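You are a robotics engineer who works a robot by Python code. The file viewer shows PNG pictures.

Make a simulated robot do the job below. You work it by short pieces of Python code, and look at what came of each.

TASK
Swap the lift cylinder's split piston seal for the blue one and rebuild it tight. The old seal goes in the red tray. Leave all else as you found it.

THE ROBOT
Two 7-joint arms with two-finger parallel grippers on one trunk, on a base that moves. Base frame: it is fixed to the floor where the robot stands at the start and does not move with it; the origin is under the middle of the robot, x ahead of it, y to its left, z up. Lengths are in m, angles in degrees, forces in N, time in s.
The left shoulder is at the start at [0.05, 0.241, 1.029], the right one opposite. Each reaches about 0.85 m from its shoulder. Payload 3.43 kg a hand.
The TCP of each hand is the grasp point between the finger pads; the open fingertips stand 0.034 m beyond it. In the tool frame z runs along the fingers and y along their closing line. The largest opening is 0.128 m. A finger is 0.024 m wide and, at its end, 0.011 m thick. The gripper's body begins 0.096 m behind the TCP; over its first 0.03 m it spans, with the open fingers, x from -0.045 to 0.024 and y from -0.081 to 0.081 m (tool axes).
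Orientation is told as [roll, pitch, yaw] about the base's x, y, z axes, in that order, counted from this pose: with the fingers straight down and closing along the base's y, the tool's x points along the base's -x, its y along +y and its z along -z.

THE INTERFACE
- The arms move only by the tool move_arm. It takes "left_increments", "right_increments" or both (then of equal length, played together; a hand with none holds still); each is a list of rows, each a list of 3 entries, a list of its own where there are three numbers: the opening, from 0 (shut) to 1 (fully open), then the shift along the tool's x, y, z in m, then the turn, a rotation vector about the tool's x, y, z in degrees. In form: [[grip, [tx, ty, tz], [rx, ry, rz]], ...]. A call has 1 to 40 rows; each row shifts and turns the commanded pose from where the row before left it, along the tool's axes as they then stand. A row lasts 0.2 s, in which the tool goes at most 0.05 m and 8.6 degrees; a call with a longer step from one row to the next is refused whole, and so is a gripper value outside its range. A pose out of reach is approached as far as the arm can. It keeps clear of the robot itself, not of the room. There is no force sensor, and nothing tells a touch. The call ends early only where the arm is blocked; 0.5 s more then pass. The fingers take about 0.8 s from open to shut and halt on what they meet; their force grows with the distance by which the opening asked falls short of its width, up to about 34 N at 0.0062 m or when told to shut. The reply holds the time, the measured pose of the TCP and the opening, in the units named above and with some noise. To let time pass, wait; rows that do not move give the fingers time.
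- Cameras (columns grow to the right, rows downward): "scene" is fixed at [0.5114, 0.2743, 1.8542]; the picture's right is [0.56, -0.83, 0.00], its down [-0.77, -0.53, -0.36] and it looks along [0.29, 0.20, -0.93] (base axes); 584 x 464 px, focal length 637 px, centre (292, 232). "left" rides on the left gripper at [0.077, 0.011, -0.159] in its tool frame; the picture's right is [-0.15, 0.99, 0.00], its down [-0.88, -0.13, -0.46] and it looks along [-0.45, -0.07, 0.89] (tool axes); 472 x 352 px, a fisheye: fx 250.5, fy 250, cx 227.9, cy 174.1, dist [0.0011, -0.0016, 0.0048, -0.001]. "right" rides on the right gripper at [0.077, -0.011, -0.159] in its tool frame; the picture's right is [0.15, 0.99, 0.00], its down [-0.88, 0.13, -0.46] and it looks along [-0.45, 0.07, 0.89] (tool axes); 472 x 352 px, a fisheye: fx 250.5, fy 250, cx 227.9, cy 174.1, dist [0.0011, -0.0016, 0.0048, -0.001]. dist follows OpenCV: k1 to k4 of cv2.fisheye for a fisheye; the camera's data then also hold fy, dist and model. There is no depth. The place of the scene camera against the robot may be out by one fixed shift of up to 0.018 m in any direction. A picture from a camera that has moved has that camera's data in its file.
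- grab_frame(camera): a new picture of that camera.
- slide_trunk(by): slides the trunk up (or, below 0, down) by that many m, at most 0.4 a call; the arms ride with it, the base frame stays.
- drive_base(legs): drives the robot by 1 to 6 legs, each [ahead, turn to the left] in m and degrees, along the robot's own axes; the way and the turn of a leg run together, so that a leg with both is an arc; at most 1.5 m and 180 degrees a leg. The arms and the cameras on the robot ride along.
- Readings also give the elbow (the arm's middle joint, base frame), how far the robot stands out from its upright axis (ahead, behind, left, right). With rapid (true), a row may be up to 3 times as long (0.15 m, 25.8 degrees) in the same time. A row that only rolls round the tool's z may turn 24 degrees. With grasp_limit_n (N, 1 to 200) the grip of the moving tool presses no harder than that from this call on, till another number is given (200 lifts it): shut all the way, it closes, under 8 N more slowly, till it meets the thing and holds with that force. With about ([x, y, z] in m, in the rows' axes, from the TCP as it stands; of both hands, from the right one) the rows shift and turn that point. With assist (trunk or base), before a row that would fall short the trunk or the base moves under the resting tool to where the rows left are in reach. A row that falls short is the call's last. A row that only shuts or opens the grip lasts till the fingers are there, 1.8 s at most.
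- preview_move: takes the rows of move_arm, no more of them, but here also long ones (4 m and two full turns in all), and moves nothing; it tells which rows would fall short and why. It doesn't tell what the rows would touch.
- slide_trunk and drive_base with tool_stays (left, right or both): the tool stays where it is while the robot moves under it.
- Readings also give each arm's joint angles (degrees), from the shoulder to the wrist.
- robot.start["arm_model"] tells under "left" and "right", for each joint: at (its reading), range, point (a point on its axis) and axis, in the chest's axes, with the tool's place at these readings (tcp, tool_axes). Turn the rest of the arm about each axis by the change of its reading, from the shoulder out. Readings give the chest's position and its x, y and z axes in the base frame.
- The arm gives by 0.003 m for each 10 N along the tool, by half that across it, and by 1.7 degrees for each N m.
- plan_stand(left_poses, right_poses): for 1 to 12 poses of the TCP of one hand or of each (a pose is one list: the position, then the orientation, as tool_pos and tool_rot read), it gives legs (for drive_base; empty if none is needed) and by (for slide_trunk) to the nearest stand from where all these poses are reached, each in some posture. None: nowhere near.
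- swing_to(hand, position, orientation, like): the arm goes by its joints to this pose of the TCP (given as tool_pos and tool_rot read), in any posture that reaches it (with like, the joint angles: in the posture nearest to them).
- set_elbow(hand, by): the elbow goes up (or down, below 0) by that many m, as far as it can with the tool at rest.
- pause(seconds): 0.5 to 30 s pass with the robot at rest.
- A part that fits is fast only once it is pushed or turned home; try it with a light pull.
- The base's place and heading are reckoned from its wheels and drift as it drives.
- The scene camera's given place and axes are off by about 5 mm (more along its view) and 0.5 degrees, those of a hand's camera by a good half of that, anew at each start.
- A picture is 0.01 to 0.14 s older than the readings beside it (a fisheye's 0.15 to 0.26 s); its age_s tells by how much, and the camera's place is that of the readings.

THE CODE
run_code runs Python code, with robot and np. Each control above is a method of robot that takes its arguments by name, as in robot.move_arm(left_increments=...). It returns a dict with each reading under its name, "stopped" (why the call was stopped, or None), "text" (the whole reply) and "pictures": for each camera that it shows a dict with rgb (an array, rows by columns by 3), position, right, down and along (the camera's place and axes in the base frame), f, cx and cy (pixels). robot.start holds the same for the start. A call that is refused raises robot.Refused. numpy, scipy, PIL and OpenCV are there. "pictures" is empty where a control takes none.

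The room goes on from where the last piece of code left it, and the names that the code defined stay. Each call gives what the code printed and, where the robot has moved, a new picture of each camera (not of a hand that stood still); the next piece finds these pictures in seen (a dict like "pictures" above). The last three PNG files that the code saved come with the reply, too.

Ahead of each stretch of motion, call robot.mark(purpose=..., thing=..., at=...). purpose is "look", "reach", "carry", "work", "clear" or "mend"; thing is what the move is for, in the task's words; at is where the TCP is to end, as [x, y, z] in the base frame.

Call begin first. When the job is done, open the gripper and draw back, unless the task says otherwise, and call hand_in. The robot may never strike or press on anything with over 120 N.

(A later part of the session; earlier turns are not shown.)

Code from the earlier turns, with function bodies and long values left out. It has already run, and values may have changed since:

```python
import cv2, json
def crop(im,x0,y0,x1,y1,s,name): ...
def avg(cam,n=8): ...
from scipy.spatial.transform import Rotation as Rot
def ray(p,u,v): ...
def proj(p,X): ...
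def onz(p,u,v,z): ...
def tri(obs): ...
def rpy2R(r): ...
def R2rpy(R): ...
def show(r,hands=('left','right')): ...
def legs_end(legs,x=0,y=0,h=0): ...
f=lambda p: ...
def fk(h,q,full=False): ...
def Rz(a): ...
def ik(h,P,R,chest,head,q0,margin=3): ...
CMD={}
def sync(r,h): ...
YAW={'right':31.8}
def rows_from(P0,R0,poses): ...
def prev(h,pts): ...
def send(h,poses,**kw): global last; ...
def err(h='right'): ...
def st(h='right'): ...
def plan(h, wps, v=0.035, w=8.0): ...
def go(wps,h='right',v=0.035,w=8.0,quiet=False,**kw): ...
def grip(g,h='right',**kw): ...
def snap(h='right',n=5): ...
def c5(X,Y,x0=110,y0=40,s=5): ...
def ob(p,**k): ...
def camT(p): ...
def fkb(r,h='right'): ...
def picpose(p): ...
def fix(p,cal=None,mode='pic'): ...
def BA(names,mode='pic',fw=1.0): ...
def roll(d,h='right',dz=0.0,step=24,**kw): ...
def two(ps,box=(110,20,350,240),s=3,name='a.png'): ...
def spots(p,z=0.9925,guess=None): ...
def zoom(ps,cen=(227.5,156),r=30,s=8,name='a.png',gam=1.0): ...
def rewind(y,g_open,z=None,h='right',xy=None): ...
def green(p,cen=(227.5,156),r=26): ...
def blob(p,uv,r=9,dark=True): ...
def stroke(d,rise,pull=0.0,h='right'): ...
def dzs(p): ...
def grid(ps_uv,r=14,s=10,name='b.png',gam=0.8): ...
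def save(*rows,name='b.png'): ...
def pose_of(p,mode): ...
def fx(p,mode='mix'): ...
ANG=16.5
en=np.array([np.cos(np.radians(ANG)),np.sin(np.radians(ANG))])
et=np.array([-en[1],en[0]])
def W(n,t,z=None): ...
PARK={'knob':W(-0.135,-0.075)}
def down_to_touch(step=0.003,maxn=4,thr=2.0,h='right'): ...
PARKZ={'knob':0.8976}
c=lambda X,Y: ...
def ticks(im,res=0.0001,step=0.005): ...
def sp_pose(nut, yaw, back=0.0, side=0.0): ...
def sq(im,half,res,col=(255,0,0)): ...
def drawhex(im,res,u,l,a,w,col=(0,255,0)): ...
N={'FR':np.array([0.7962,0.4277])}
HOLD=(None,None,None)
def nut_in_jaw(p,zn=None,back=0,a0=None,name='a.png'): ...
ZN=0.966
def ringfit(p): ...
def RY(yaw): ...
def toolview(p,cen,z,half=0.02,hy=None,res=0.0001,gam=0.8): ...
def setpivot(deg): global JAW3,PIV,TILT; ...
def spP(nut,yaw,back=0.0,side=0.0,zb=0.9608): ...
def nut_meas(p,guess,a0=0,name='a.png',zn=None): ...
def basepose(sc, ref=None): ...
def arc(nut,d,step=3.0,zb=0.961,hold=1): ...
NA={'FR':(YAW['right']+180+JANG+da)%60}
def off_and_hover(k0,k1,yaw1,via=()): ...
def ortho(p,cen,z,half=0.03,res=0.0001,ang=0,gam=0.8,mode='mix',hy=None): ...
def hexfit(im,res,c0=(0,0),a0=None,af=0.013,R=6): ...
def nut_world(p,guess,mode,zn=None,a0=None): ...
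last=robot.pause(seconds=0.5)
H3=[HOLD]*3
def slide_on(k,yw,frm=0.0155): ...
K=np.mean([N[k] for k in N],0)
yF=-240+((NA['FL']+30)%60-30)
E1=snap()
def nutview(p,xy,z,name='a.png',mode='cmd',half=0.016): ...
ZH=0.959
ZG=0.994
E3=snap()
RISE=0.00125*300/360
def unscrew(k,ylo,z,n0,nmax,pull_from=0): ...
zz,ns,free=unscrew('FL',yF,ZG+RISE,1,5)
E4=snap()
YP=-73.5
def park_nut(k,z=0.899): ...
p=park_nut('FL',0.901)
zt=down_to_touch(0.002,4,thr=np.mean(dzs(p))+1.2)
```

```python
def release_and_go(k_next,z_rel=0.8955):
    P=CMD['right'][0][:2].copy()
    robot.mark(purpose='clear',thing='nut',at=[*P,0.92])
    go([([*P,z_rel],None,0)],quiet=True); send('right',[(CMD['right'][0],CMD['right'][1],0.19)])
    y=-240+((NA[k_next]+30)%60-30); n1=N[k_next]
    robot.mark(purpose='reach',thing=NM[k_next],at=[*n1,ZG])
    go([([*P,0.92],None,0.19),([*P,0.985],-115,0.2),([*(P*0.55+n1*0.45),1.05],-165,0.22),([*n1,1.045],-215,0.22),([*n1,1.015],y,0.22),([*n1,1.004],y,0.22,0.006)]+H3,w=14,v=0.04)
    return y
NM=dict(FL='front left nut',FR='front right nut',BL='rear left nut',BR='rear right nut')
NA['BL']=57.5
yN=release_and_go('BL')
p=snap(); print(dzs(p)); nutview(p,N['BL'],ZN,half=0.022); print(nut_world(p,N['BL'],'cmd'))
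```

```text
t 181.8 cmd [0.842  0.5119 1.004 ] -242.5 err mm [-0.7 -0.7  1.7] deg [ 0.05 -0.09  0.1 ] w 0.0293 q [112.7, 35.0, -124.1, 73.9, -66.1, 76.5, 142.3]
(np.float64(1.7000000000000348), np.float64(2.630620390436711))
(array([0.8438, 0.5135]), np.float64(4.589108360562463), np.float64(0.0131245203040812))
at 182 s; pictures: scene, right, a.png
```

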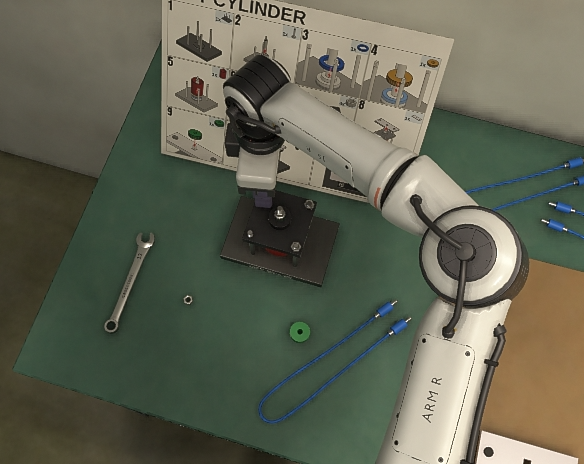

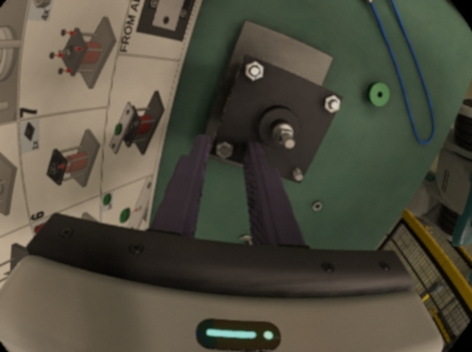

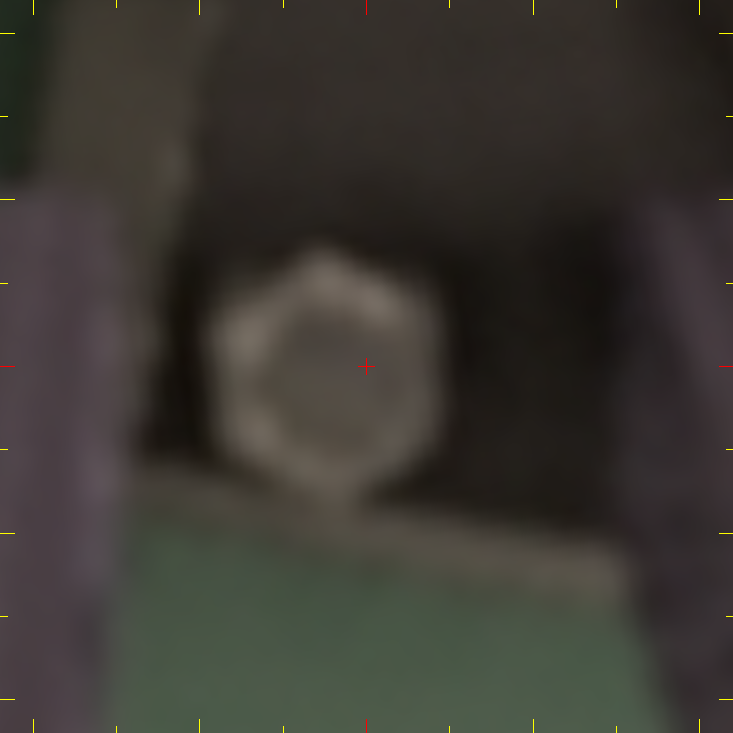

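```python
ZGM=0.995   # measured tool height for the grip on a seated nut
def spin_off(k,y,p):
    xy,a,w=nut_world(p,N[k],'cmd'); bias=np.mean(dzs(p))/1000
    assert np.linalg.norm(xy-N[k])<0.004
    N[k]=N[k]+0.7*(xy-N[k]); z=ZGM-bias
    robot.mark(purpose='work',thing=NM[k],at=[*N[k],z])
    go([([*N[k],z],y,0.19,0.005)],quiet=True); grip(0)
    assert 0.0105<last['right_grip_width']<0.0132
    stroke(300,RISE); z+=RISE
    zz,ns,free=unscrew(k,y,z,1,7,pull_from=4); print(zz,ns,free)
    assert free
    robot.mark(purpose='carry',thing=NM[k],at=[*PARK[k],0.897])
    go([([*N[k],1.010],None,0,0.004),([*N[k],1.022],None,0,0.012)]+H3)
    q=snap(); save(ticks(toolview(q,(0.005,0),0.030,half=0.018,hy=0.025,res=0.00007),0.00007),name='a.png'); return q
EB=spin_off('BL',yN,p)
```

```text
t 183.7 cmd [0.8432 0.513  0.9928] -242.5 err mm [-1.6  0.4  1.5] deg [ 0.05 -0.09  0.1 ] w 0.0121 q [111.4, 34.6, -124.1, 73.2, -66.5, 75.5, 142.1]
t 191.1 cmd [0.8432 0.513  0.9939] -242.5 err mm [-1.3  0.1  3. ] deg [-0.04 -0.36  0.1 ] w 0.012 q [111.1, 34.7, -123.5, 73.2, -67.0, 75.9, 142.2]
stroke 2 dz [2.7 5.2] w 0.012
t 198.3 cmd [0.8432 0.513  0.9949] -242.5 err mm [-0.7  1.3  3.6] deg [ 0.09 -0.18  0.1 ] w 0.012 q [111.4, 35.2, -122.9, 73.3, -67.2, 76.5, 142.1]
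stroke 3 dz [4.3 4.4] w 0.012
t 205.7 cmd [0.8432 0.513  0.996 ] -242.5 err mm [-1.1  0.5  2.9] deg [ 0.28 -0.53 -0.  ] w 0.012 q [111.7, 35.0, -122.8, 73.4, -67.3, 76.7, 142.5]
stroke 4 dz [3.1 4.2] w 0.012
t 212.9 cmd [0.8432 0.513  0.997 ] -242.5 err mm [-0.6 -0.4  3.6] deg [ 0.14 -0.27  0.1 ] w 0.012 q [111.0, 35.2, -122.4, 73.6, -67.9, 76.5, 142.6]
stroke 5 dz [4.  4.2] w 0.012
0.9980430231381152 5 True
t 217.4 cmd [0.8432 0.513  1.022 ] 57.5 err mm [-1.9  0.2  5.8] deg [ 0.2  -0.25 -0.  ] w 0.012 q [102.8, 38.7, -102.1, 73.0, -79.5, 89.0, -155.0]
at 217 s; pictures: scene, right, a.png
```

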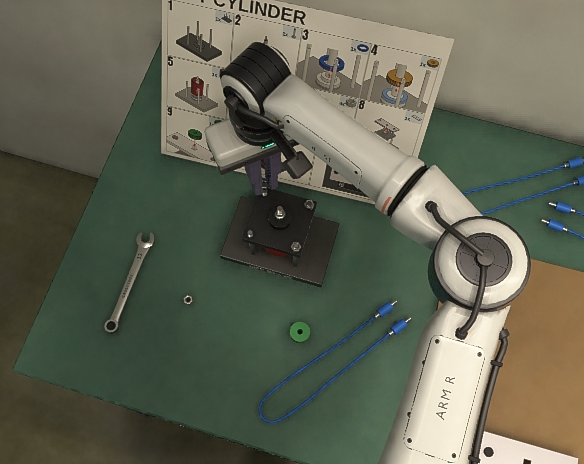

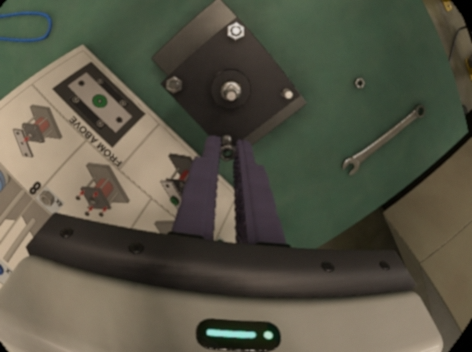

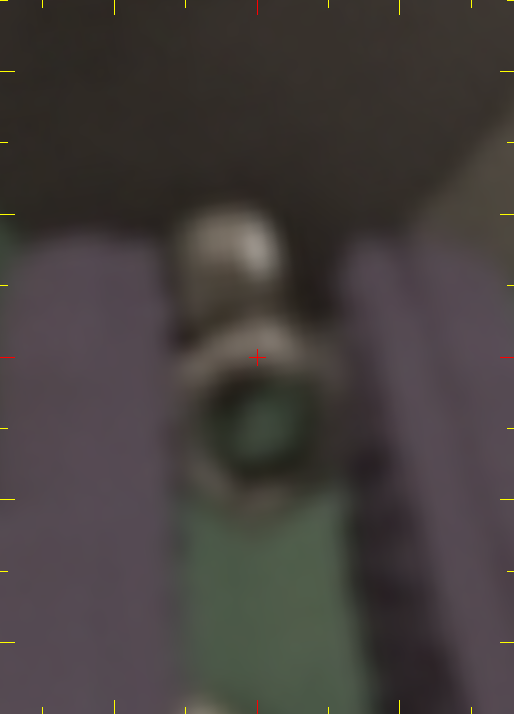

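```python
print(last['text']); print('fk',fkb(last),CMD['right'][0])
for nm,q_ in dict(E1=E1,E3=E3,E4=E4,hovBL=p,EB=EB).items():
    out=[]
    for m in ('cmd','meas'):
        a=nut_world(q_,N['FR'],m)[0]; b=nut_world(q_,N['BR'],m)[0]; out.append((np.round((a-N['FR'])*1000,1),np.round((b-N['BR'])*1000,1),round(np.linalg.norm(a-b)*1000,2)))
    print(nm,np.round(dzs(q_),1),out)
```

```text
time: 217.4
left_tool_pos: [0.1987, 0.8501, 1.2296]
left_tool_rot: [0.0, 0.0, 49.3]
left_grip_width: 0.128
left_joint angles: [-13.3, 126.5, 28.0, 86.1, 125.3, -101.7, 13.2]
left_elbow: [-0.0279, 0.6642, 1.3908]
right_tool_pos: [0.8413, 0.5132, 1.0278]
right_tool_rot: [-0.1, -0.3, 57.5]
right_grip_width: 0.012
right_joint angles: [102.8, 38.7, -102.1, 73.0, -79.5, 89.0, -155.0]
right_elbow: [0.7837, 0.2164, 1.2632]
right joints allow a turn about the tool's z of: [330.0, -10.0]
trunk travel left (down, up): [-0.382, 0.019]
robot x, y, heading: [0.2649, 0.2648, 49.0]
stands out: [0.608, 0.28, 0.553, 0.487]
chest position: [0.269, 0.2648, 1.211]
chest axes: [[0.6525, 0.7578, 0.0], [-0.7578, 0.6525, 0.0], [0.0, 0.0, 1.0]]
fk (array([0.8418, 0.5125, 1.0264]), array([-0.1232, -0.1813, 57.4353])) [0.8432 0.513  1.022 ]
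E1 [ 0.1 -0. ] [(array([-1.3,  0.5]), array([-0.8,  3.3]), np.float64(69.6)), (array([-0.9,  0.2]), array([-0.7,  3.2]), np.float64(69.31))]
E3 [0.1 0.2] [(array([ 1.8, -0.1]), array([0.3, 5.5]), np.float64(68.52)), (array([2.1, 0.6]), array([0.5, 6.5]), np.float64(68.47))]
E4 [3.2 4.1] [(array([ 0.3, -0.9]), array([-0.7,  1.6]), np.float64(68.09)), (array([ 0.1, -0.7]), array([0. , 2.1]), np.float64(68.99))]
hovBL [1.7 2.6] [(array([ 1.1, -0.4]), array([1. , 2.7]), np.float64(69.04)), (array([-0.2, -0.7]), array([0. , 2.5]), np.float64(69.43))]
EB [5.8 5.3] [(array([ 1.4, -0.8]), array([0.4, 1.8]), np.float64(68.0)), (array([0.3, 0. ]), array([0.7, 2.9]), np.float64(69.44))]
at 217 s; pictures: none, as the robot has not moved
```

```python
def zm(p): return (p['tcp'][2]+picpose(p)[0][2])/2
def set_down(zexp,bias,step=0.002,maxn=5):
    # from just above: go to the expected touch plus a little, then confirm by one more step
    P=CMD['right'][0].copy(); P[2]=zexp-bias
    go([(P,None,None,0.006),HOLD],quiet=True); z0=zm(snap(n=1)); print('cmd',round(P[2],4),'meas',round(z0,4))
    for i in range(maxn):
        if z0<zexp-0.0005 and i>0: pass
        P=P-[0,0,step]; go([(P,None,None)],quiet=True); z1=zm(snap(n=1)); print('cmd',round(P[2],4),'meas',round(z1,4))
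        if z0-z1<step*0.45: return z1,P[2]+step*0.6
        z0=z1
    raise RuntimeError('no touch')
def park_nut(k,zexp):
    P=PARK[k]; n0=CMD['right'][0][:2]; mid=P+0.035*en
    go([([*(n0*0.4+mid*0.6+(0.02*et if k[1]=='L' else -0.02*et)*(k[0]=='B')),1.05 if k[0]=='B' else 1.025],10,0),([*(P+0.01*en),0.99],-35,0),([*P,0.915],YP,0),([*P,0.905],YP,0,0.008)],w=14,v=0.04)
    p=snap(n=1); return set_down(zexp,np.mean(dzs(p))/1000)
print(park_nut('BL',0.8975))
```

```text
t 220.4 cmd [0.6707 0.4936 0.905 ] -73.5 err mm [-0.4  1.1  3.3] deg [ 0.06 -0.19  0.2 ] w 0.012 q [100.8, 35.4, -115.7, 105.6, -86.6, 69.0, 10.1]
cmd 0.8936 meas 0.8968
cmd 0.8916 meas 0.8956
cmd 0.8896 meas 0.8955
(np.float64(0.8954666131918139), np.float64(0.890756428146522))
at 222 s; pictures: scene, right
```

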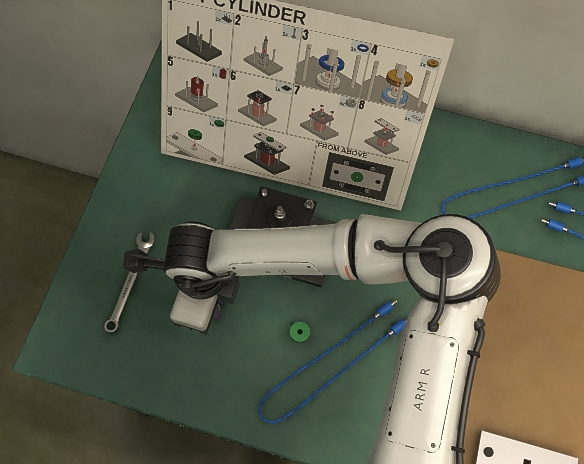

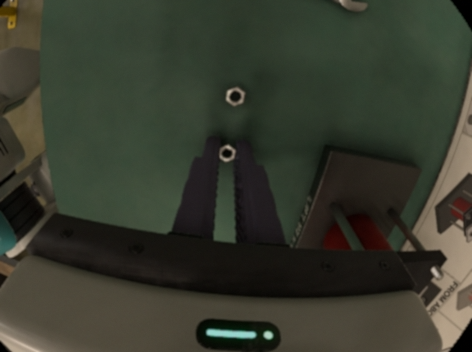

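```python
yN=release_and_go('BR',z_rel=0.892)
p=snap(); print(dzs(p)); nutview(p,N['BR'],ZN,half=0.022,name='b.png'); print(nut_world(p,N['BR'],'cmd'))
def unscrew(k,ylo,z,n0,nmax,pull_from=0):
    for i in range(n0,nmax):
        rewind(ylo,0.19,z=z); e0=np.mean(dzs(snap(n=1)))
        pl=0.003 if i>=pull_from else 0.0
        stroke(300,RISE,pl); z+=RISE
        p=snap(n=2); d=dzs(p); print('stroke',i+1,'dz',np.round(d,1),'before',round(e0,1),'w',p['w'])
        if not 0.0105<p['w']<0.0132: raise RuntimeError('width')
        if pl and np.mean(d)-e0>-1.2: return z,i+1,True
    return z,nmax,False
EBR=spin_off('BR',yN,p)
```

```text
t 227.3 cmd [0.8622 0.4449 1.004 ] -242.0 err mm [ 0.7 -0.7  5. ] deg [ 0.09 -0.18  0.25] w 0.0282 q [115.9, 47.1, -124.4, 83.0, -70.8, 78.0, 139.7]
(np.float64(4.999999999999893), np.float64(5.388336604075894))
(array([0.8626, 0.4452]), np.float64(0.5210305362866448), np.float64(0.013106266167430103))
t 229.4 cmd [0.8625 0.4451 0.9898] -242.0 err mm [-0.2 -1.1  4.8] deg [ 0.14 -0.26  0.25] w 0.0122 q [114.5, 47.2, -124.6, 83.4, -71.6, 76.3, 140.0]
t 236.9 cmd [0.8625 0.4451 0.9908] -242.0 err mm [0.  1.7 3.5] deg [ 0.37 -0.48 -0.05] w 0.0122 q [116.0, 46.9, -126.1, 83.7, -70.7, 75.8, 140.1]
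stroke 2 dz [5.1 4.5] before 3.7 w 0.0122
t 244.4 cmd [0.8625 0.4451 0.9919] -242.0 err mm [-0.7  0.2  4.3] deg [ 0.05 -0.31  0.15] w 0.0122 q [114.4, 47.1, -124.0, 83.1, -71.7, 76.9, 140.1]
stroke 3 dz [4.5 5. ] before 4.6 w 0.0122
t 251.8 cmd [0.8625 0.4451 0.9929] -242.0 err mm [-0.8 -0.5  6.5] deg [ 0.24 -0.44  0.15] w 0.0122 q [115.1, 47.3, -124.4, 83.5, -71.6, 76.9, 140.2]
stroke 4 dz [5.6 7.3] before 6.3 w 0.0122
t 259.4 cmd [0.8625 0.4451 0.994 ] -242.0 err mm [-1.5  0.8  4.5] deg [ 0.24 -0.44  0.25] w 0.0122 q [114.6, 47.4, -123.5, 83.5, -72.0, 77.4, 140.2]
stroke 5 dz [4.7 6. ] before 4.6 w 0.0122
0.9950141650312957 5 True
t 264.1 cmd [0.8625 0.4451 1.022 ] 58.0 err mm [-0.2  0.4  5.7] deg [ 0.26 -0.16  0.35] w 0.0122 q [106.9, 50.3, -106.0, 82.4, -79.2, 88.5, -158.6]
at 264 s; pictures: scene, right, b.png, a.png
```

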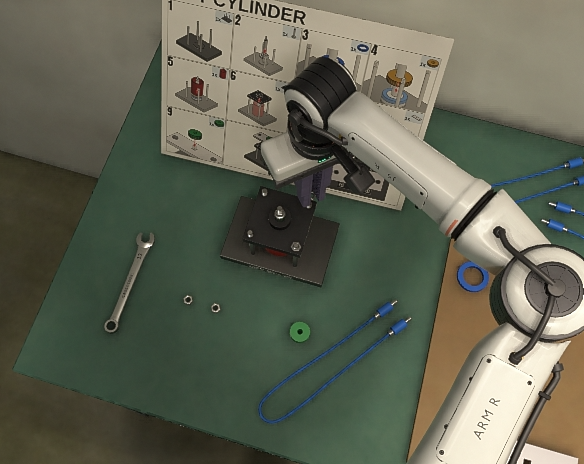

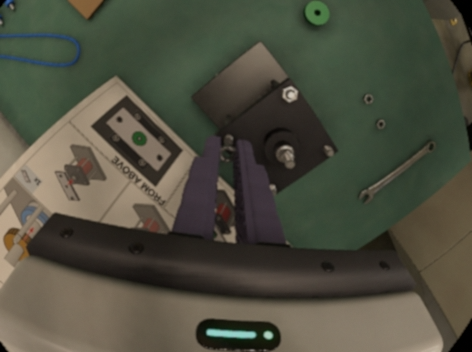

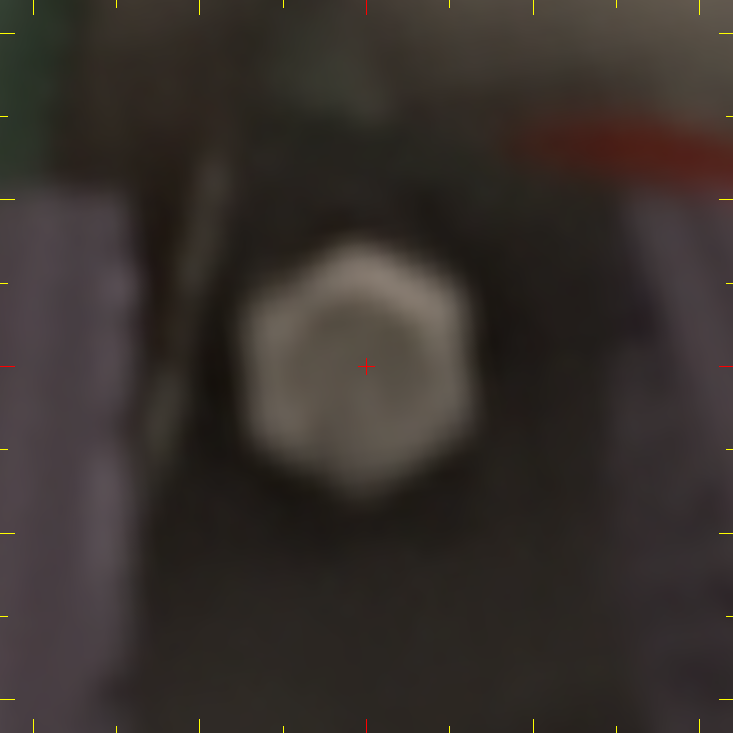

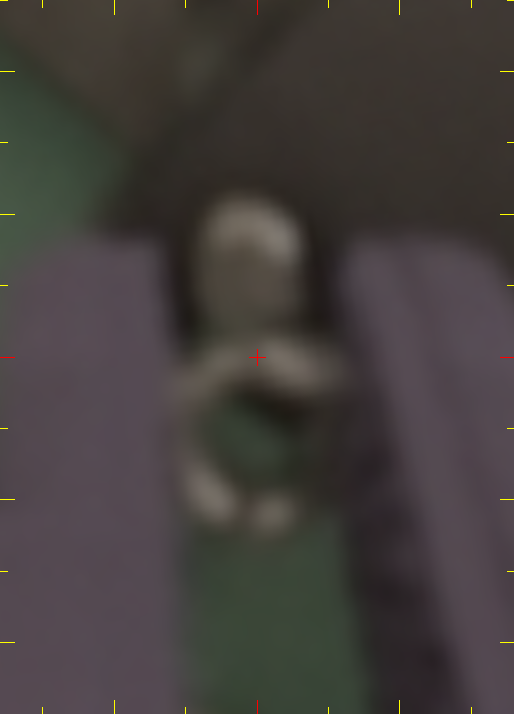

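```python
CMD['right'][0][2]+=0.0042
zt,zc=park_nut('BR',0.8962); print(zt,zc)
yN=release_and_go('FR',z_rel=zc+0.001)
p=snap(); print(dzs(p)); nutview(p,N['FR'],ZN,half=0.022,name='b.png'); print(nut_world(p,N['FR'],'cmd'))
EFR=spin_off('FR',yN,p)
```

```text
t 267.2 cmd [0.6834 0.4505 0.905 ] -73.5 err mm [-1.6  0.9  0.3] deg [ 0.09 -0.29  0.3 ] w 0.0122 q [101.5, 43.4, -117.4, 113.0, -89.9, 69.0, 10.0]
cmd 0.8962 meas 0.8963
cmd 0.8942 meas 0.8946
cmd 0.8922 meas 0.8942
0.894237138976808 0.8934190300950685
t 273.9 cmd [0.7959 0.4282 1.004 ] -239.7 err mm [-1.  -0.9  1.4] deg [ 0.08 -0.53  0.22] w 0.0284 q [119.4, 51.5, -124.1, 100.8, -74.5, 77.0, 150.9]
(np.float64(1.4000000000000679), np.float64(0.9652704967904047))
(array([0.7963, 0.4267]), np.float64(59.21258937579987), np.float64(0.013145352838426504))
t 275.6 cmd [0.7962 0.4271 0.9938] -239.7 err mm [-2.3 -1.3  2.4] deg [ 0.01 -0.22  0.12] w 0.0122 q [118.4, 51.8, -124.4, 100.9, -75.2, 76.0, 150.9]
t 283.0 cmd [0.7962 0.4271 0.9949] -239.7 err mm [-2.7 -0.5  2.3] deg [0.   0.   0.12] w 0.0122 q [118.0, 51.7, -124.0, 100.6, -74.9, 76.2, 150.7]
stroke 2 dz [1.6 3.1] before 2.7 w 0.0122
t 290.2 cmd [0.7962 0.4271 0.9959] -239.7 err mm [-1.  -0.7  1.6] deg [0.09 0.05 0.22] w 0.0122 q [117.9, 52.1, -123.5, 100.7, -75.1, 76.6, 150.7]
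stroke 3 dz [1.2 2.1] before 2.4 w 0.0122
t 297.6 cmd [0.7962 0.4271 0.9969] -239.7 err mm [-2.6 -0.6  1.4] deg [ 0.1  -0.17  0.52] w 0.0122 q [118.7, 51.8, -123.9, 100.7, -74.6, 76.8, 150.5]
stroke 4 dz [2.3 3. ] before 1.8 w 0.0122
t 305.0 cmd [0.7962 0.4271 0.998 ] -239.7 err mm [-1.7 -1.7  1.4] deg [ 0.01 -0.22  0.22] w 0.0122 q [118.6, 52.0, -123.6, 100.8, -74.9, 77.0, 150.7]
stroke 5 dz [4.1 3.4] before 2.2 w 0.0122
0.9990256980849384 5 True
t 309.3 cmd [0.7962 0.4271 1.022 ] 60.3 err mm [-0.8  1.2  1.5] deg [0.14 0.04 0.02] w 0.0121 q [110.4, 54.8, -107.8, 99.8, -78.6, 87.0, -148.2]
at 309 s; pictures: scene, right, b.png, a.png
```

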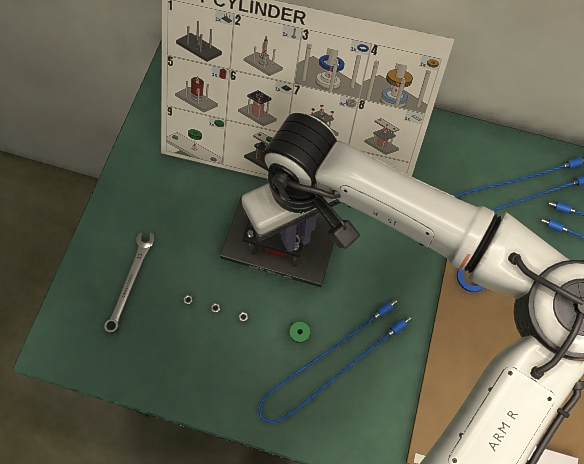

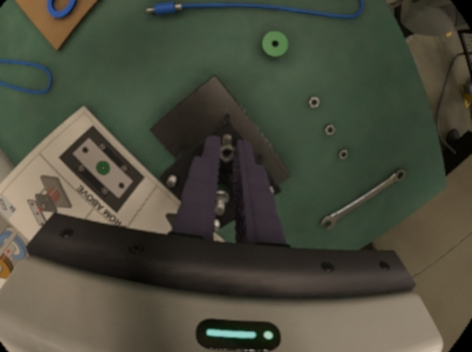

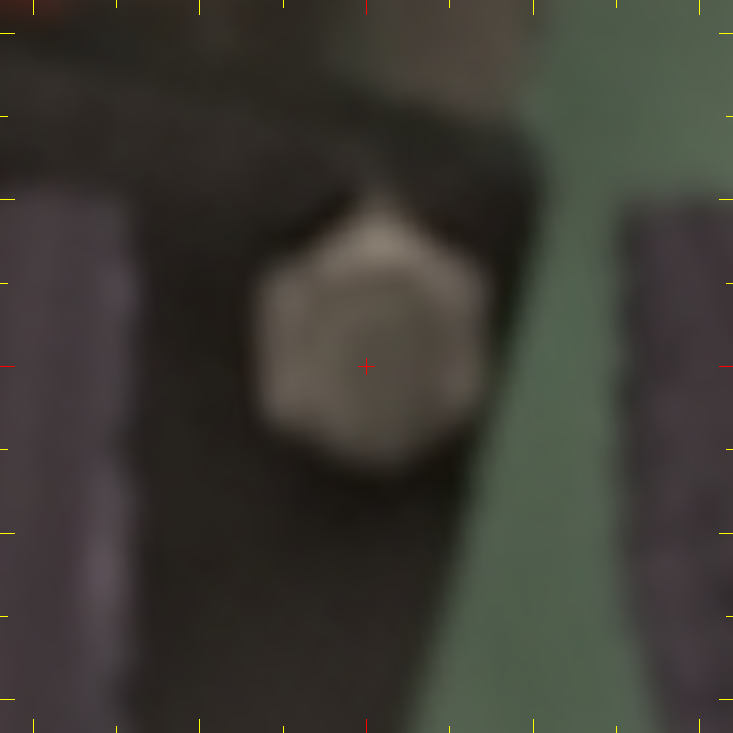

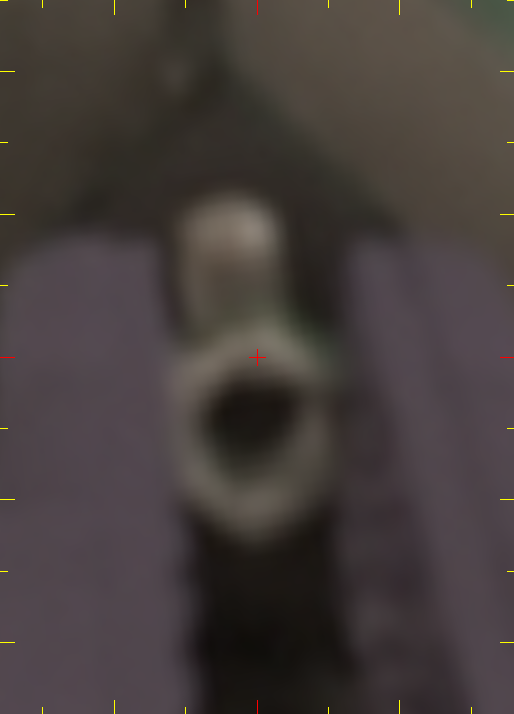

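```python
def rows_round(P0,R0,poses):
    rows=[]
    for P,R,g in poses:
        t=np.round(R0.T@(P-P0),4); r=np.round(Rot.from_matrix(R0.T@R).as_rotvec(degrees=True),1)
        rows.append([round(float(np.clip(g,0,1)),3),[float(x)+0.0 for x in t],[float(x)+0.0 for x in r]])
        P0=P0+R0@t; R0=R0@Rot.from_rotvec(r,degrees=True).as_matrix()
    return rows,P0,R0
def send(h,poses,**kw):
    global last
    out=None
    for i in range(0,len(poses),40):
        ch=poses[i:i+40]; rows,P1,R1=rows_round(CMD[h][0],CMD[h][1],ch)
        r=robot.move_arm(**{h+'_increments':rows},**kw); last=r; out=r
        if r['stopped'] or 'measured one' in r['text'] or 'short' in r['text']:
            print('!!',r['stopped'],r['text'].split('\n')[-1]); sync(r,h); CMD[h][2]=ch[-1][2]
            y=r[h+'_tool_rot'][2]; YAW[h]=y+360*round((YAW.get(h,y)-y)/360); raise RuntimeError('move stopped')
        CMD[h]=[P1,R1,ch[-1][2]]
    return out
CMD['right'][0][2]+=0.001
zt,zc=park_nut('FR',0.896); print(zt,zc)
P=CMD['right'][0][:2].copy()
robot.mark(purpose='clear',thing='nut',at=[*P,0.92])
go([([*P,zc+0.001],None,0)],quiet=True); send('right',[(CMD['right'][0],CMD['right'][1],0.19)])
robot.mark(purpose='reach',thing='cylinder head',at=[*K,0.984])
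go([([*P,0.925],None,0.19),([*P,0.99],-50,0.45),(W(-0.07,-0.012,1.05),-15,0.75),(W(0,0,1.05),16.5,0.88),(W(0,0,1.02),16.5,0.88,0.015)]+H3,w=12)
F1=snap(); print(dzs(F1))
save(ticks(sq(ortho(F1,K,ZH,half=0.07,res=0.00015,ang=ANG,gam=0.55),0.045,0.00015),0.00015),name='a.png')
```

```text
t 312.2 cmd [0.6962 0.4073 0.905 ] -73.5 err mm [-1.1  0.9 -0.8] deg [ 0.15 -0.16  0.42] w 0.0121 q [102.0, 52.5, -118.6, 119.0, -93.1, 69.8, 7.6]
cmd 0.8963 meas 0.8974
cmd 0.8943 meas 0.8961
cmd 0.8923 meas 0.8961
0.8960928139229798 0.8934818487870017
t 318.4 cmd [0.8185 0.4696 1.02  ] 16.5 err mm [-1.4  1.7  0.7] deg [0.19 0.06 0.42] w 0.1125 q [107.0, 46.9, -106.6, 87.4, -78.2, 86.4, -109.2]
(np.float64(0.700000000000145), np.float64(1.6779471190504491))
at 318 s; pictures: scene, right, a.png
```

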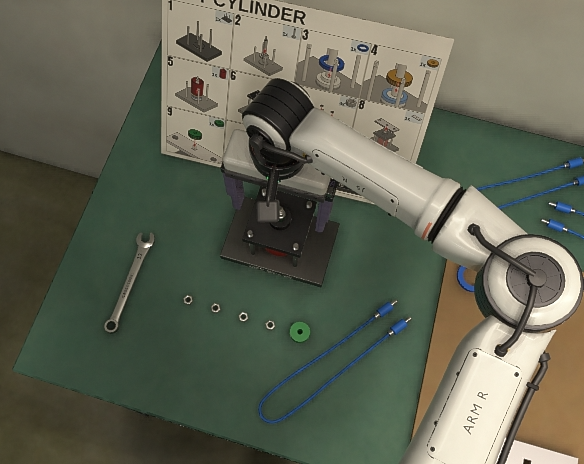

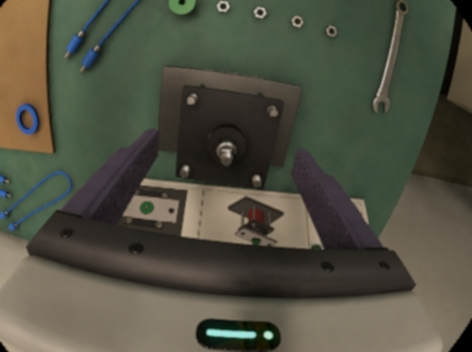

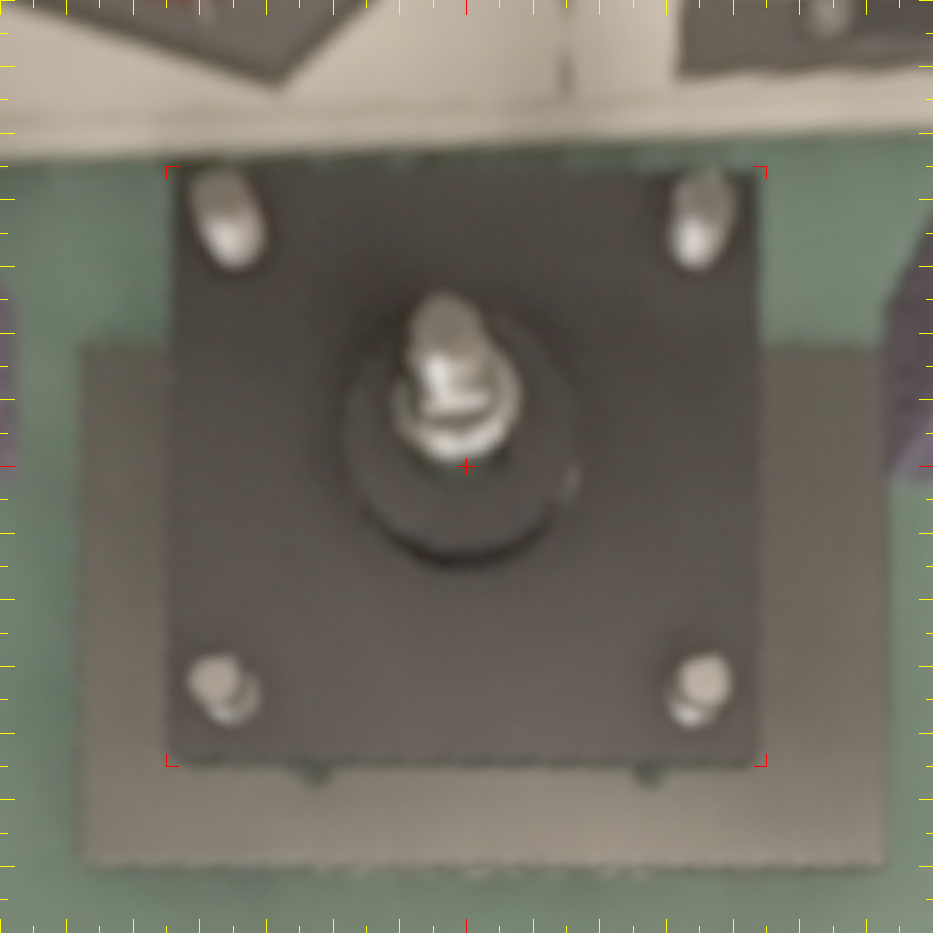

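```python
KH=K+np.array([0.0004,-0.0005]); YH=16.3
go([([*KH,0.9835],YH,0.82,0.018)]); grip(0); go(H3,quiet=True)
F2=snap(); print(dzs(F2))
robot.mark(purpose='carry',thing='cylinder head',at=W(-0.225,0.055,0.897).tolist())
go([([*KH,0.9895],YH,0,0.003)]+H3)
F3=snap(); print(dzs(F3))
save(np.hstack([ticks(toolview(q_,(0,0),0.0245,half=0.052,res=0.00015,gam=0.6),0.00015) for q_ in (F2,F3)]),name='a.png')
```

```text
t 319.6 cmd [0.819  0.4691 0.9835] 16.3 err mm [-1.3  0.1  1.3] deg [0.07 0.12 0.62] w 0.1056 q [103.9, 47.3, -108.9, 88.7, -80.2, 81.7, -108.6]
t 320.9 cmd [0.819  0.4691 0.9835] 16.3 err mm [-3.6 -0.8  1.6] deg [0.16 0.15 0.22] w 0.0895 q [103.9, 47.3, -108.8, 88.6, -80.2, 81.7, -108.2]
(np.float64(1.6000000000001569), np.float64(1.4481505122749816))
t 322.9 cmd [0.819  0.4691 0.9895] 16.3 err mm [-1.8  0.2  1.3] deg [0.04 0.22 0.22] w 0.0895 q [104.3, 47.1, -108.5, 88.2, -79.7, 82.5, -108.4]
(np.float64(1.30000000000019), np.float64(1.5268807592515588))
at 323 s; pictures: scene, right, a.png
```

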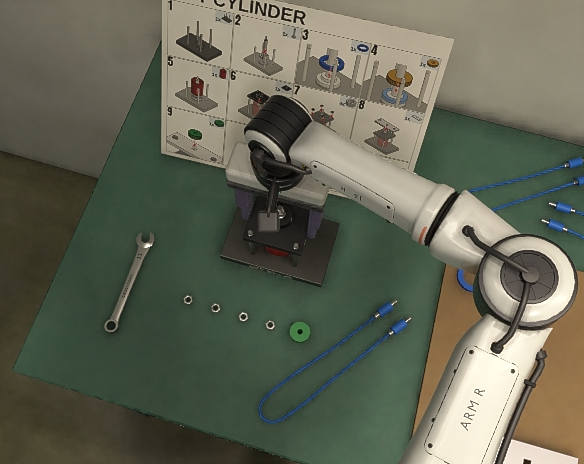

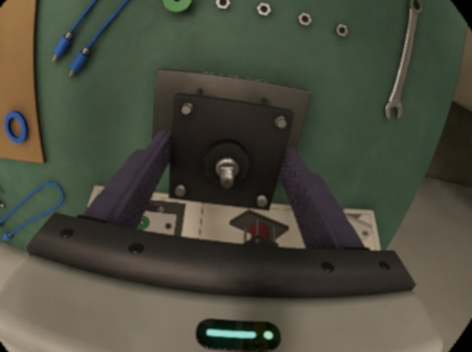

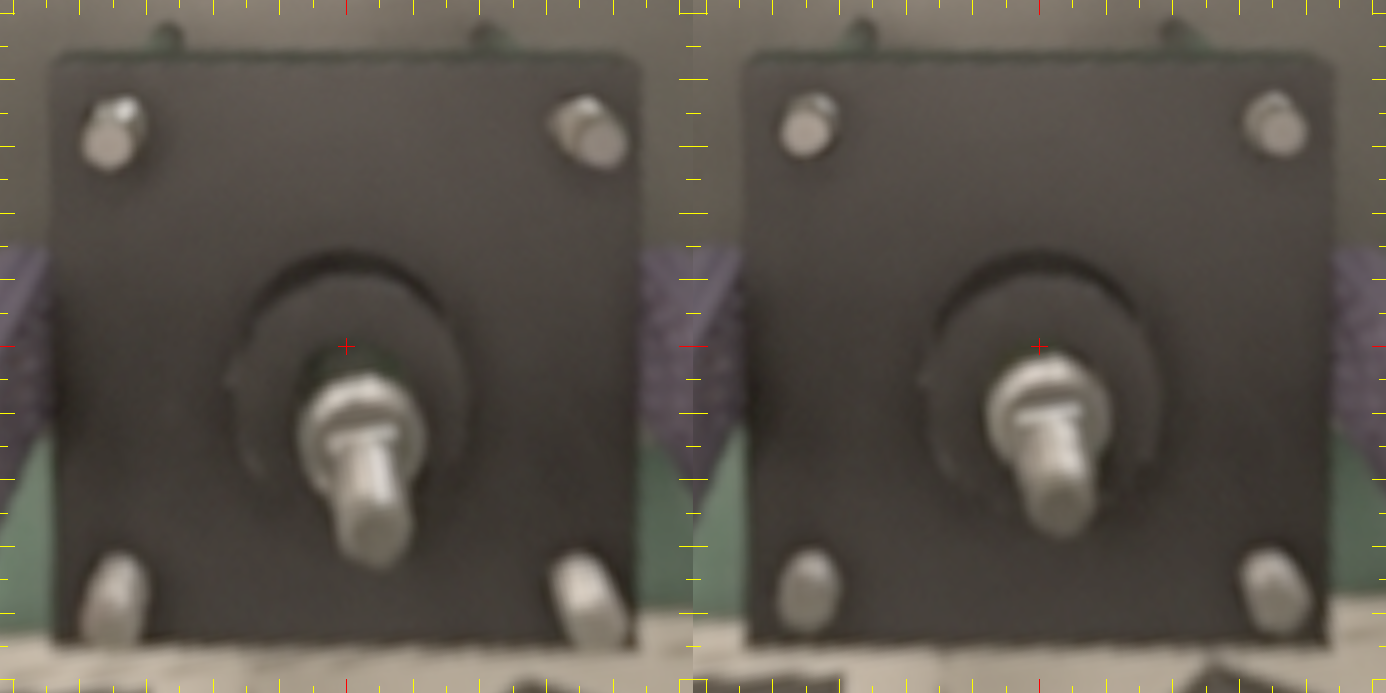

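```python
go([([*KH,1.012],YH,0,0.006)]+H3)
F4=snap(); print(dzs(F4))
assert np.mean(dzs(F4))>-1
go([([*KH,1.062],YH,0,0.013)]+H3)
F5=snap(); print(dzs(F5))
save(np.hstack([ticks(toolview(q_,(0,0),0.0245,half=0.052,res=0.00015,gam=0.6),0.00015) for q_ in (F4,F5)]),name='a.png')
```

```text
t 324.4 cmd [0.819  0.4691 1.012 ] 16.3 err mm [-0.3  0.1  0.3] deg [0.14 0.25 0.32] w 0.0895 q [106.2, 47.2, -107.3, 87.8, -78.5, 85.2, -108.8]
(np.float64(0.29999999999996696), np.float64(1.1227793616361836))
t 325.9 cmd [0.819  0.4691 1.062 ] 16.3 err mm [-1.2  1.8  1.4] deg [0.16 0.15 0.22] w 0.0895 q [110.4, 46.2, -104.6, 85.8, -76.0, 91.3, -109.3]
(np.float64(1.4000000000000679), np.float64(2.4837958367074364))
at 326 s; pictures: scene, right, a.png
```

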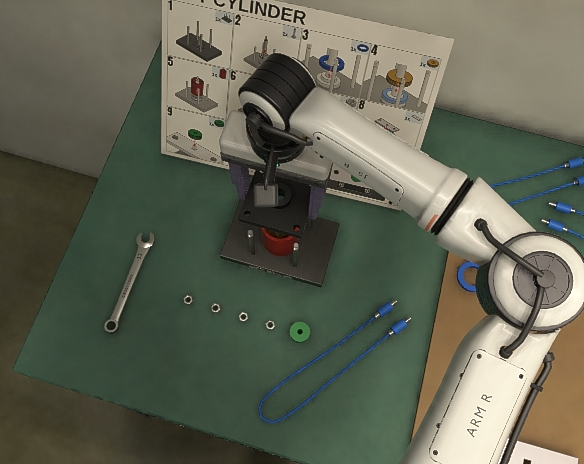

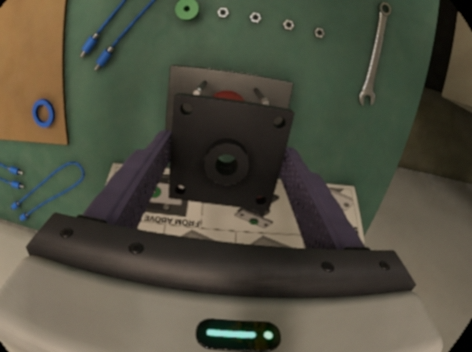

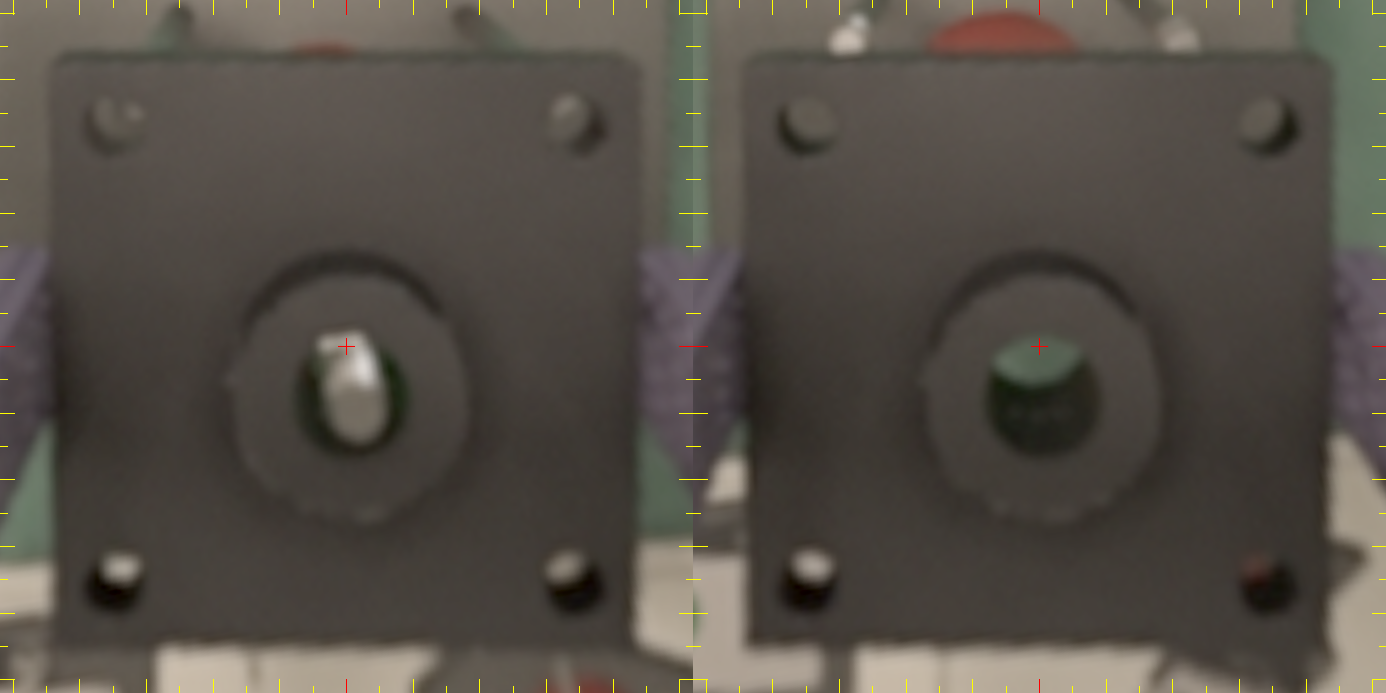

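```python
PARK['head']=W(-0.225,0.055)
go([(W(-0.10,0.02,1.062),YH,0),(W(-0.19,0.045,1.01),YH,0),([*PARK['head'],0.94],YH,0),([*PARK['head'],0.908],YH,0,0.016)])
F6=snap(n=2); zt,zc=set_down(0.901,np.mean(dzs(F6))/1000,step=0.0025); print(zt,zc)
sc=avg('scene',8); crop(sc['rgb'],225,170,335,280,9,'a.png')
```

```text
t 328.7 cmd [0.5872 0.4585 0.908 ] 16.3 err mm [ 2.1 -1.6  1.6] deg [ 0.03 -0.1   0.22] w 0.0895 q [99.3, 33.5, -113.7, 121.0, -93.0, 70.1, -60.8]
cmd 0.8994 meas 0.9006
cmd 0.8969 meas 0.8982
cmd 0.8944 meas 0.8968
cmd 0.8919 meas 0.8968
0.8967954248890628 0.8934120579118402
at 331 s; pictures: scene, right, a.png
```

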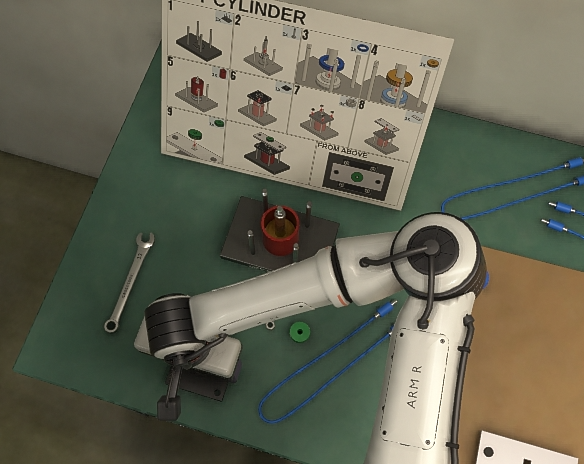

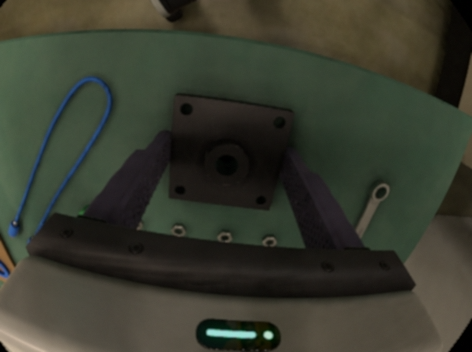

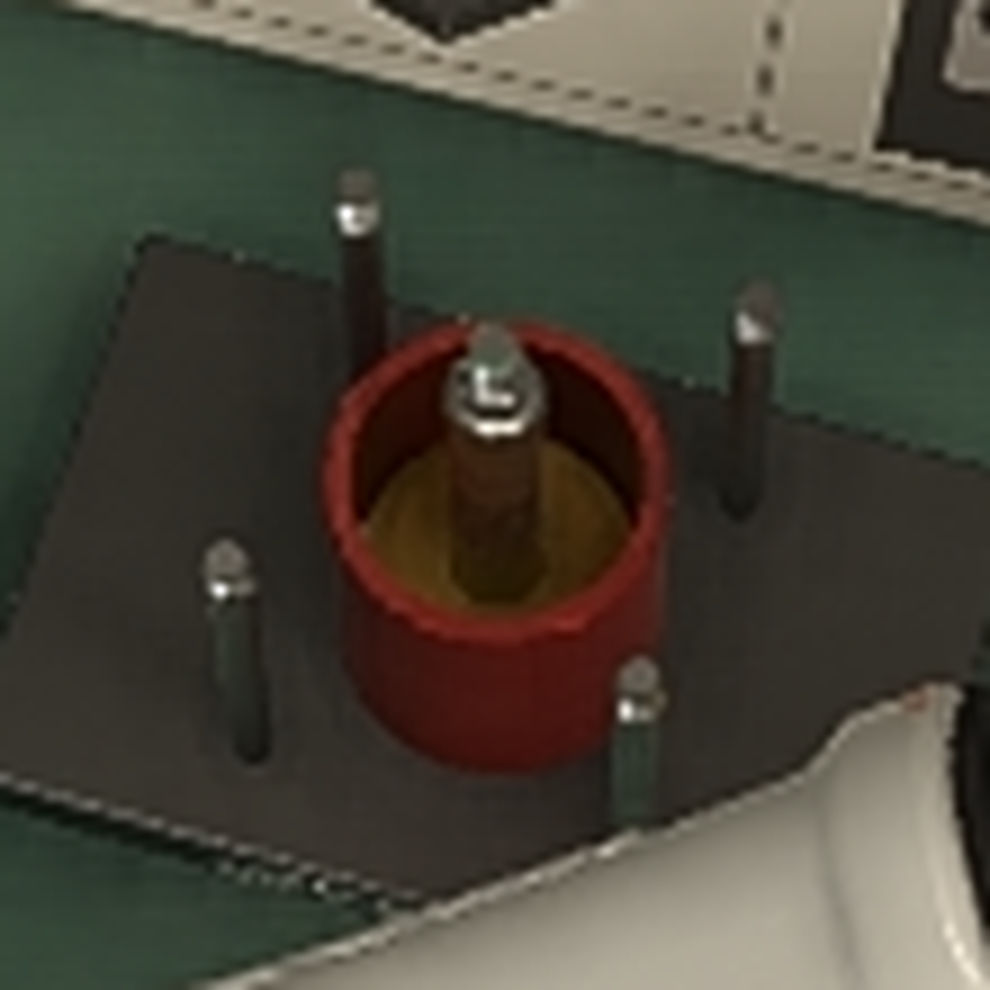

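```python
PARKZ['head']=0.8968
P=PARK['head']
robot.mark(purpose='clear',thing='cylinder head',at=[*P,0.93])
go([([*P,0.895],None,0)],quiet=True); send('right',[(CMD['right'][0],CMD['right'][1],0.84)])
robot.mark(purpose='reach',thing='red barrel',at=[*K,0.955])
go([([*P,0.935],None,0.84),(W(-0.17,0.04,1.01),None,0.8),(W(-0.07,0.015,1.055),None,0.7),([*KH,1.055],None,0.64),([*KH,1.02],None,0.64,0.018)]+H3)
G1=snap(); print(dzs(G1))
def circ(im,r,res,c=(0,0),col=(0,255,0)):
    m,n=im.shape[:2]
    for a in np.radians(np.arange(0,360,15)): cv2.circle(im,(int(n/2-(c[1]+r*np.sin(a))/res),int(m/2-(c[0]+r*np.cos(a))/res)),1,col,-1)
    return im
save(ticks(circ(ortho(G1,K,0.947,half=0.07,res=0.00015,ang=ANG,gam=0.55),0.029,0.00015),0.00015),name='a.png')
```

```text
t 336.0 cmd [0.819  0.4691 1.02  ] 16.3 err mm [ 0.5 -1.7  2.6] deg [ 0.37 -0.2   0.52] w 0.0812 q [108.8, 47.1, -108.6, 87.8, -77.3, 85.7, -109.4]
(np.float64(2.5999999999992696), np.float64(4.039432590179581))
at 336 s; pictures: scene, right, a.png
```

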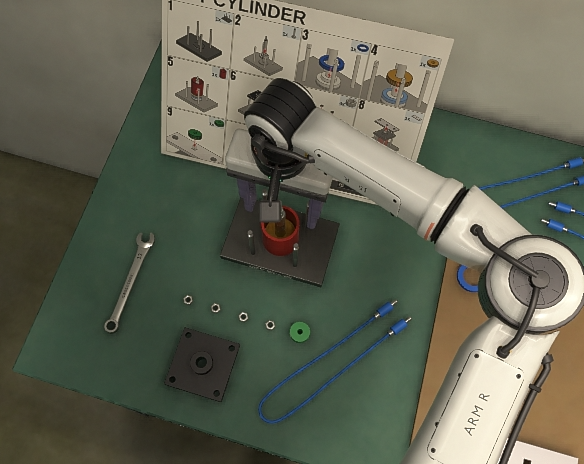

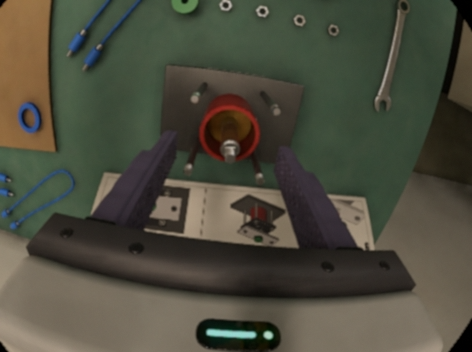

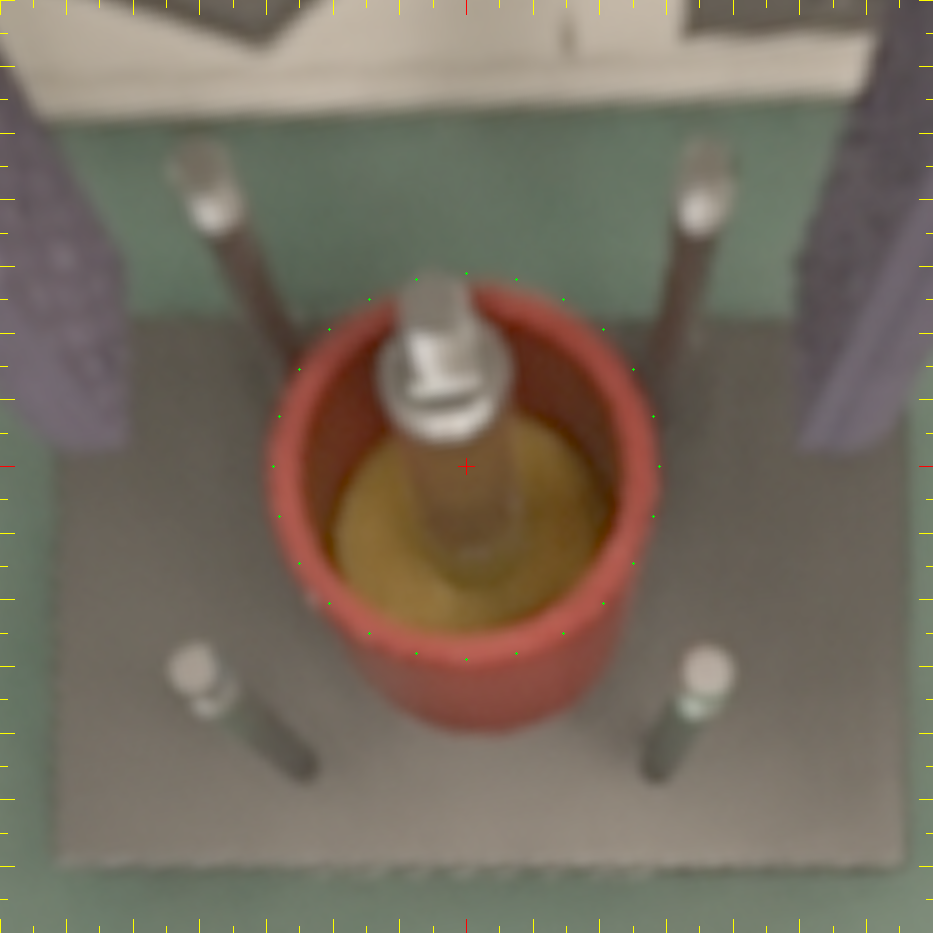

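```python
KB=K+np.array([0.0,0.0006])
go([([*KB,0.948],YH,0.6,0.02)]); grip(0); go(H3,quiet=True)
G2=snap(); print(dzs(G2))
robot.mark(purpose='carry',thing='red barrel',at=W(-0.225,0.152,0.94).tolist())
go([([*KB,0.956],YH,0,0.003)]+H3)
G3=snap(); print(dzs(G3))
save(np.hstack([ticks(toolview(q_,(0,0),0.003,half=0.052,res=0.00015,gam=0.6),0.00015) for q_ in (G2,G3)]),name='a.png')
```

```text
t 337.3 cmd [0.8186 0.4703 0.948 ] 16.3 err mm [0.1 1.2 4.2] deg [ 0.25 -0.13  0.52] w 0.0764 q [101.0, 46.4, -110.3, 87.7, -81.9, 78.0, -108.4]
t 338.7 cmd [0.8186 0.4703 0.948 ] 16.3 err mm [0.4 1.  4.3] deg [ 0.34 -0.11  0.52] w 0.0578 q [101.1, 46.5, -110.3, 87.8, -81.9, 77.9, -108.4]
(np.float64(4.299999999999415), np.float64(3.741628923299656))
t 340.7 cmd [0.8186 0.4703 0.956 ] 16.3 err mm [-0.1  0.1  1. ] deg [ 0.4  -0.3   0.62] w 0.0578 q [101.7, 46.9, -110.1, 88.5, -81.9, 78.6, -108.1]
(np.float64(0.9999999999992237), np.float64(0.9741113832472115))
at 341 s; pictures: scene, right, a.png
```

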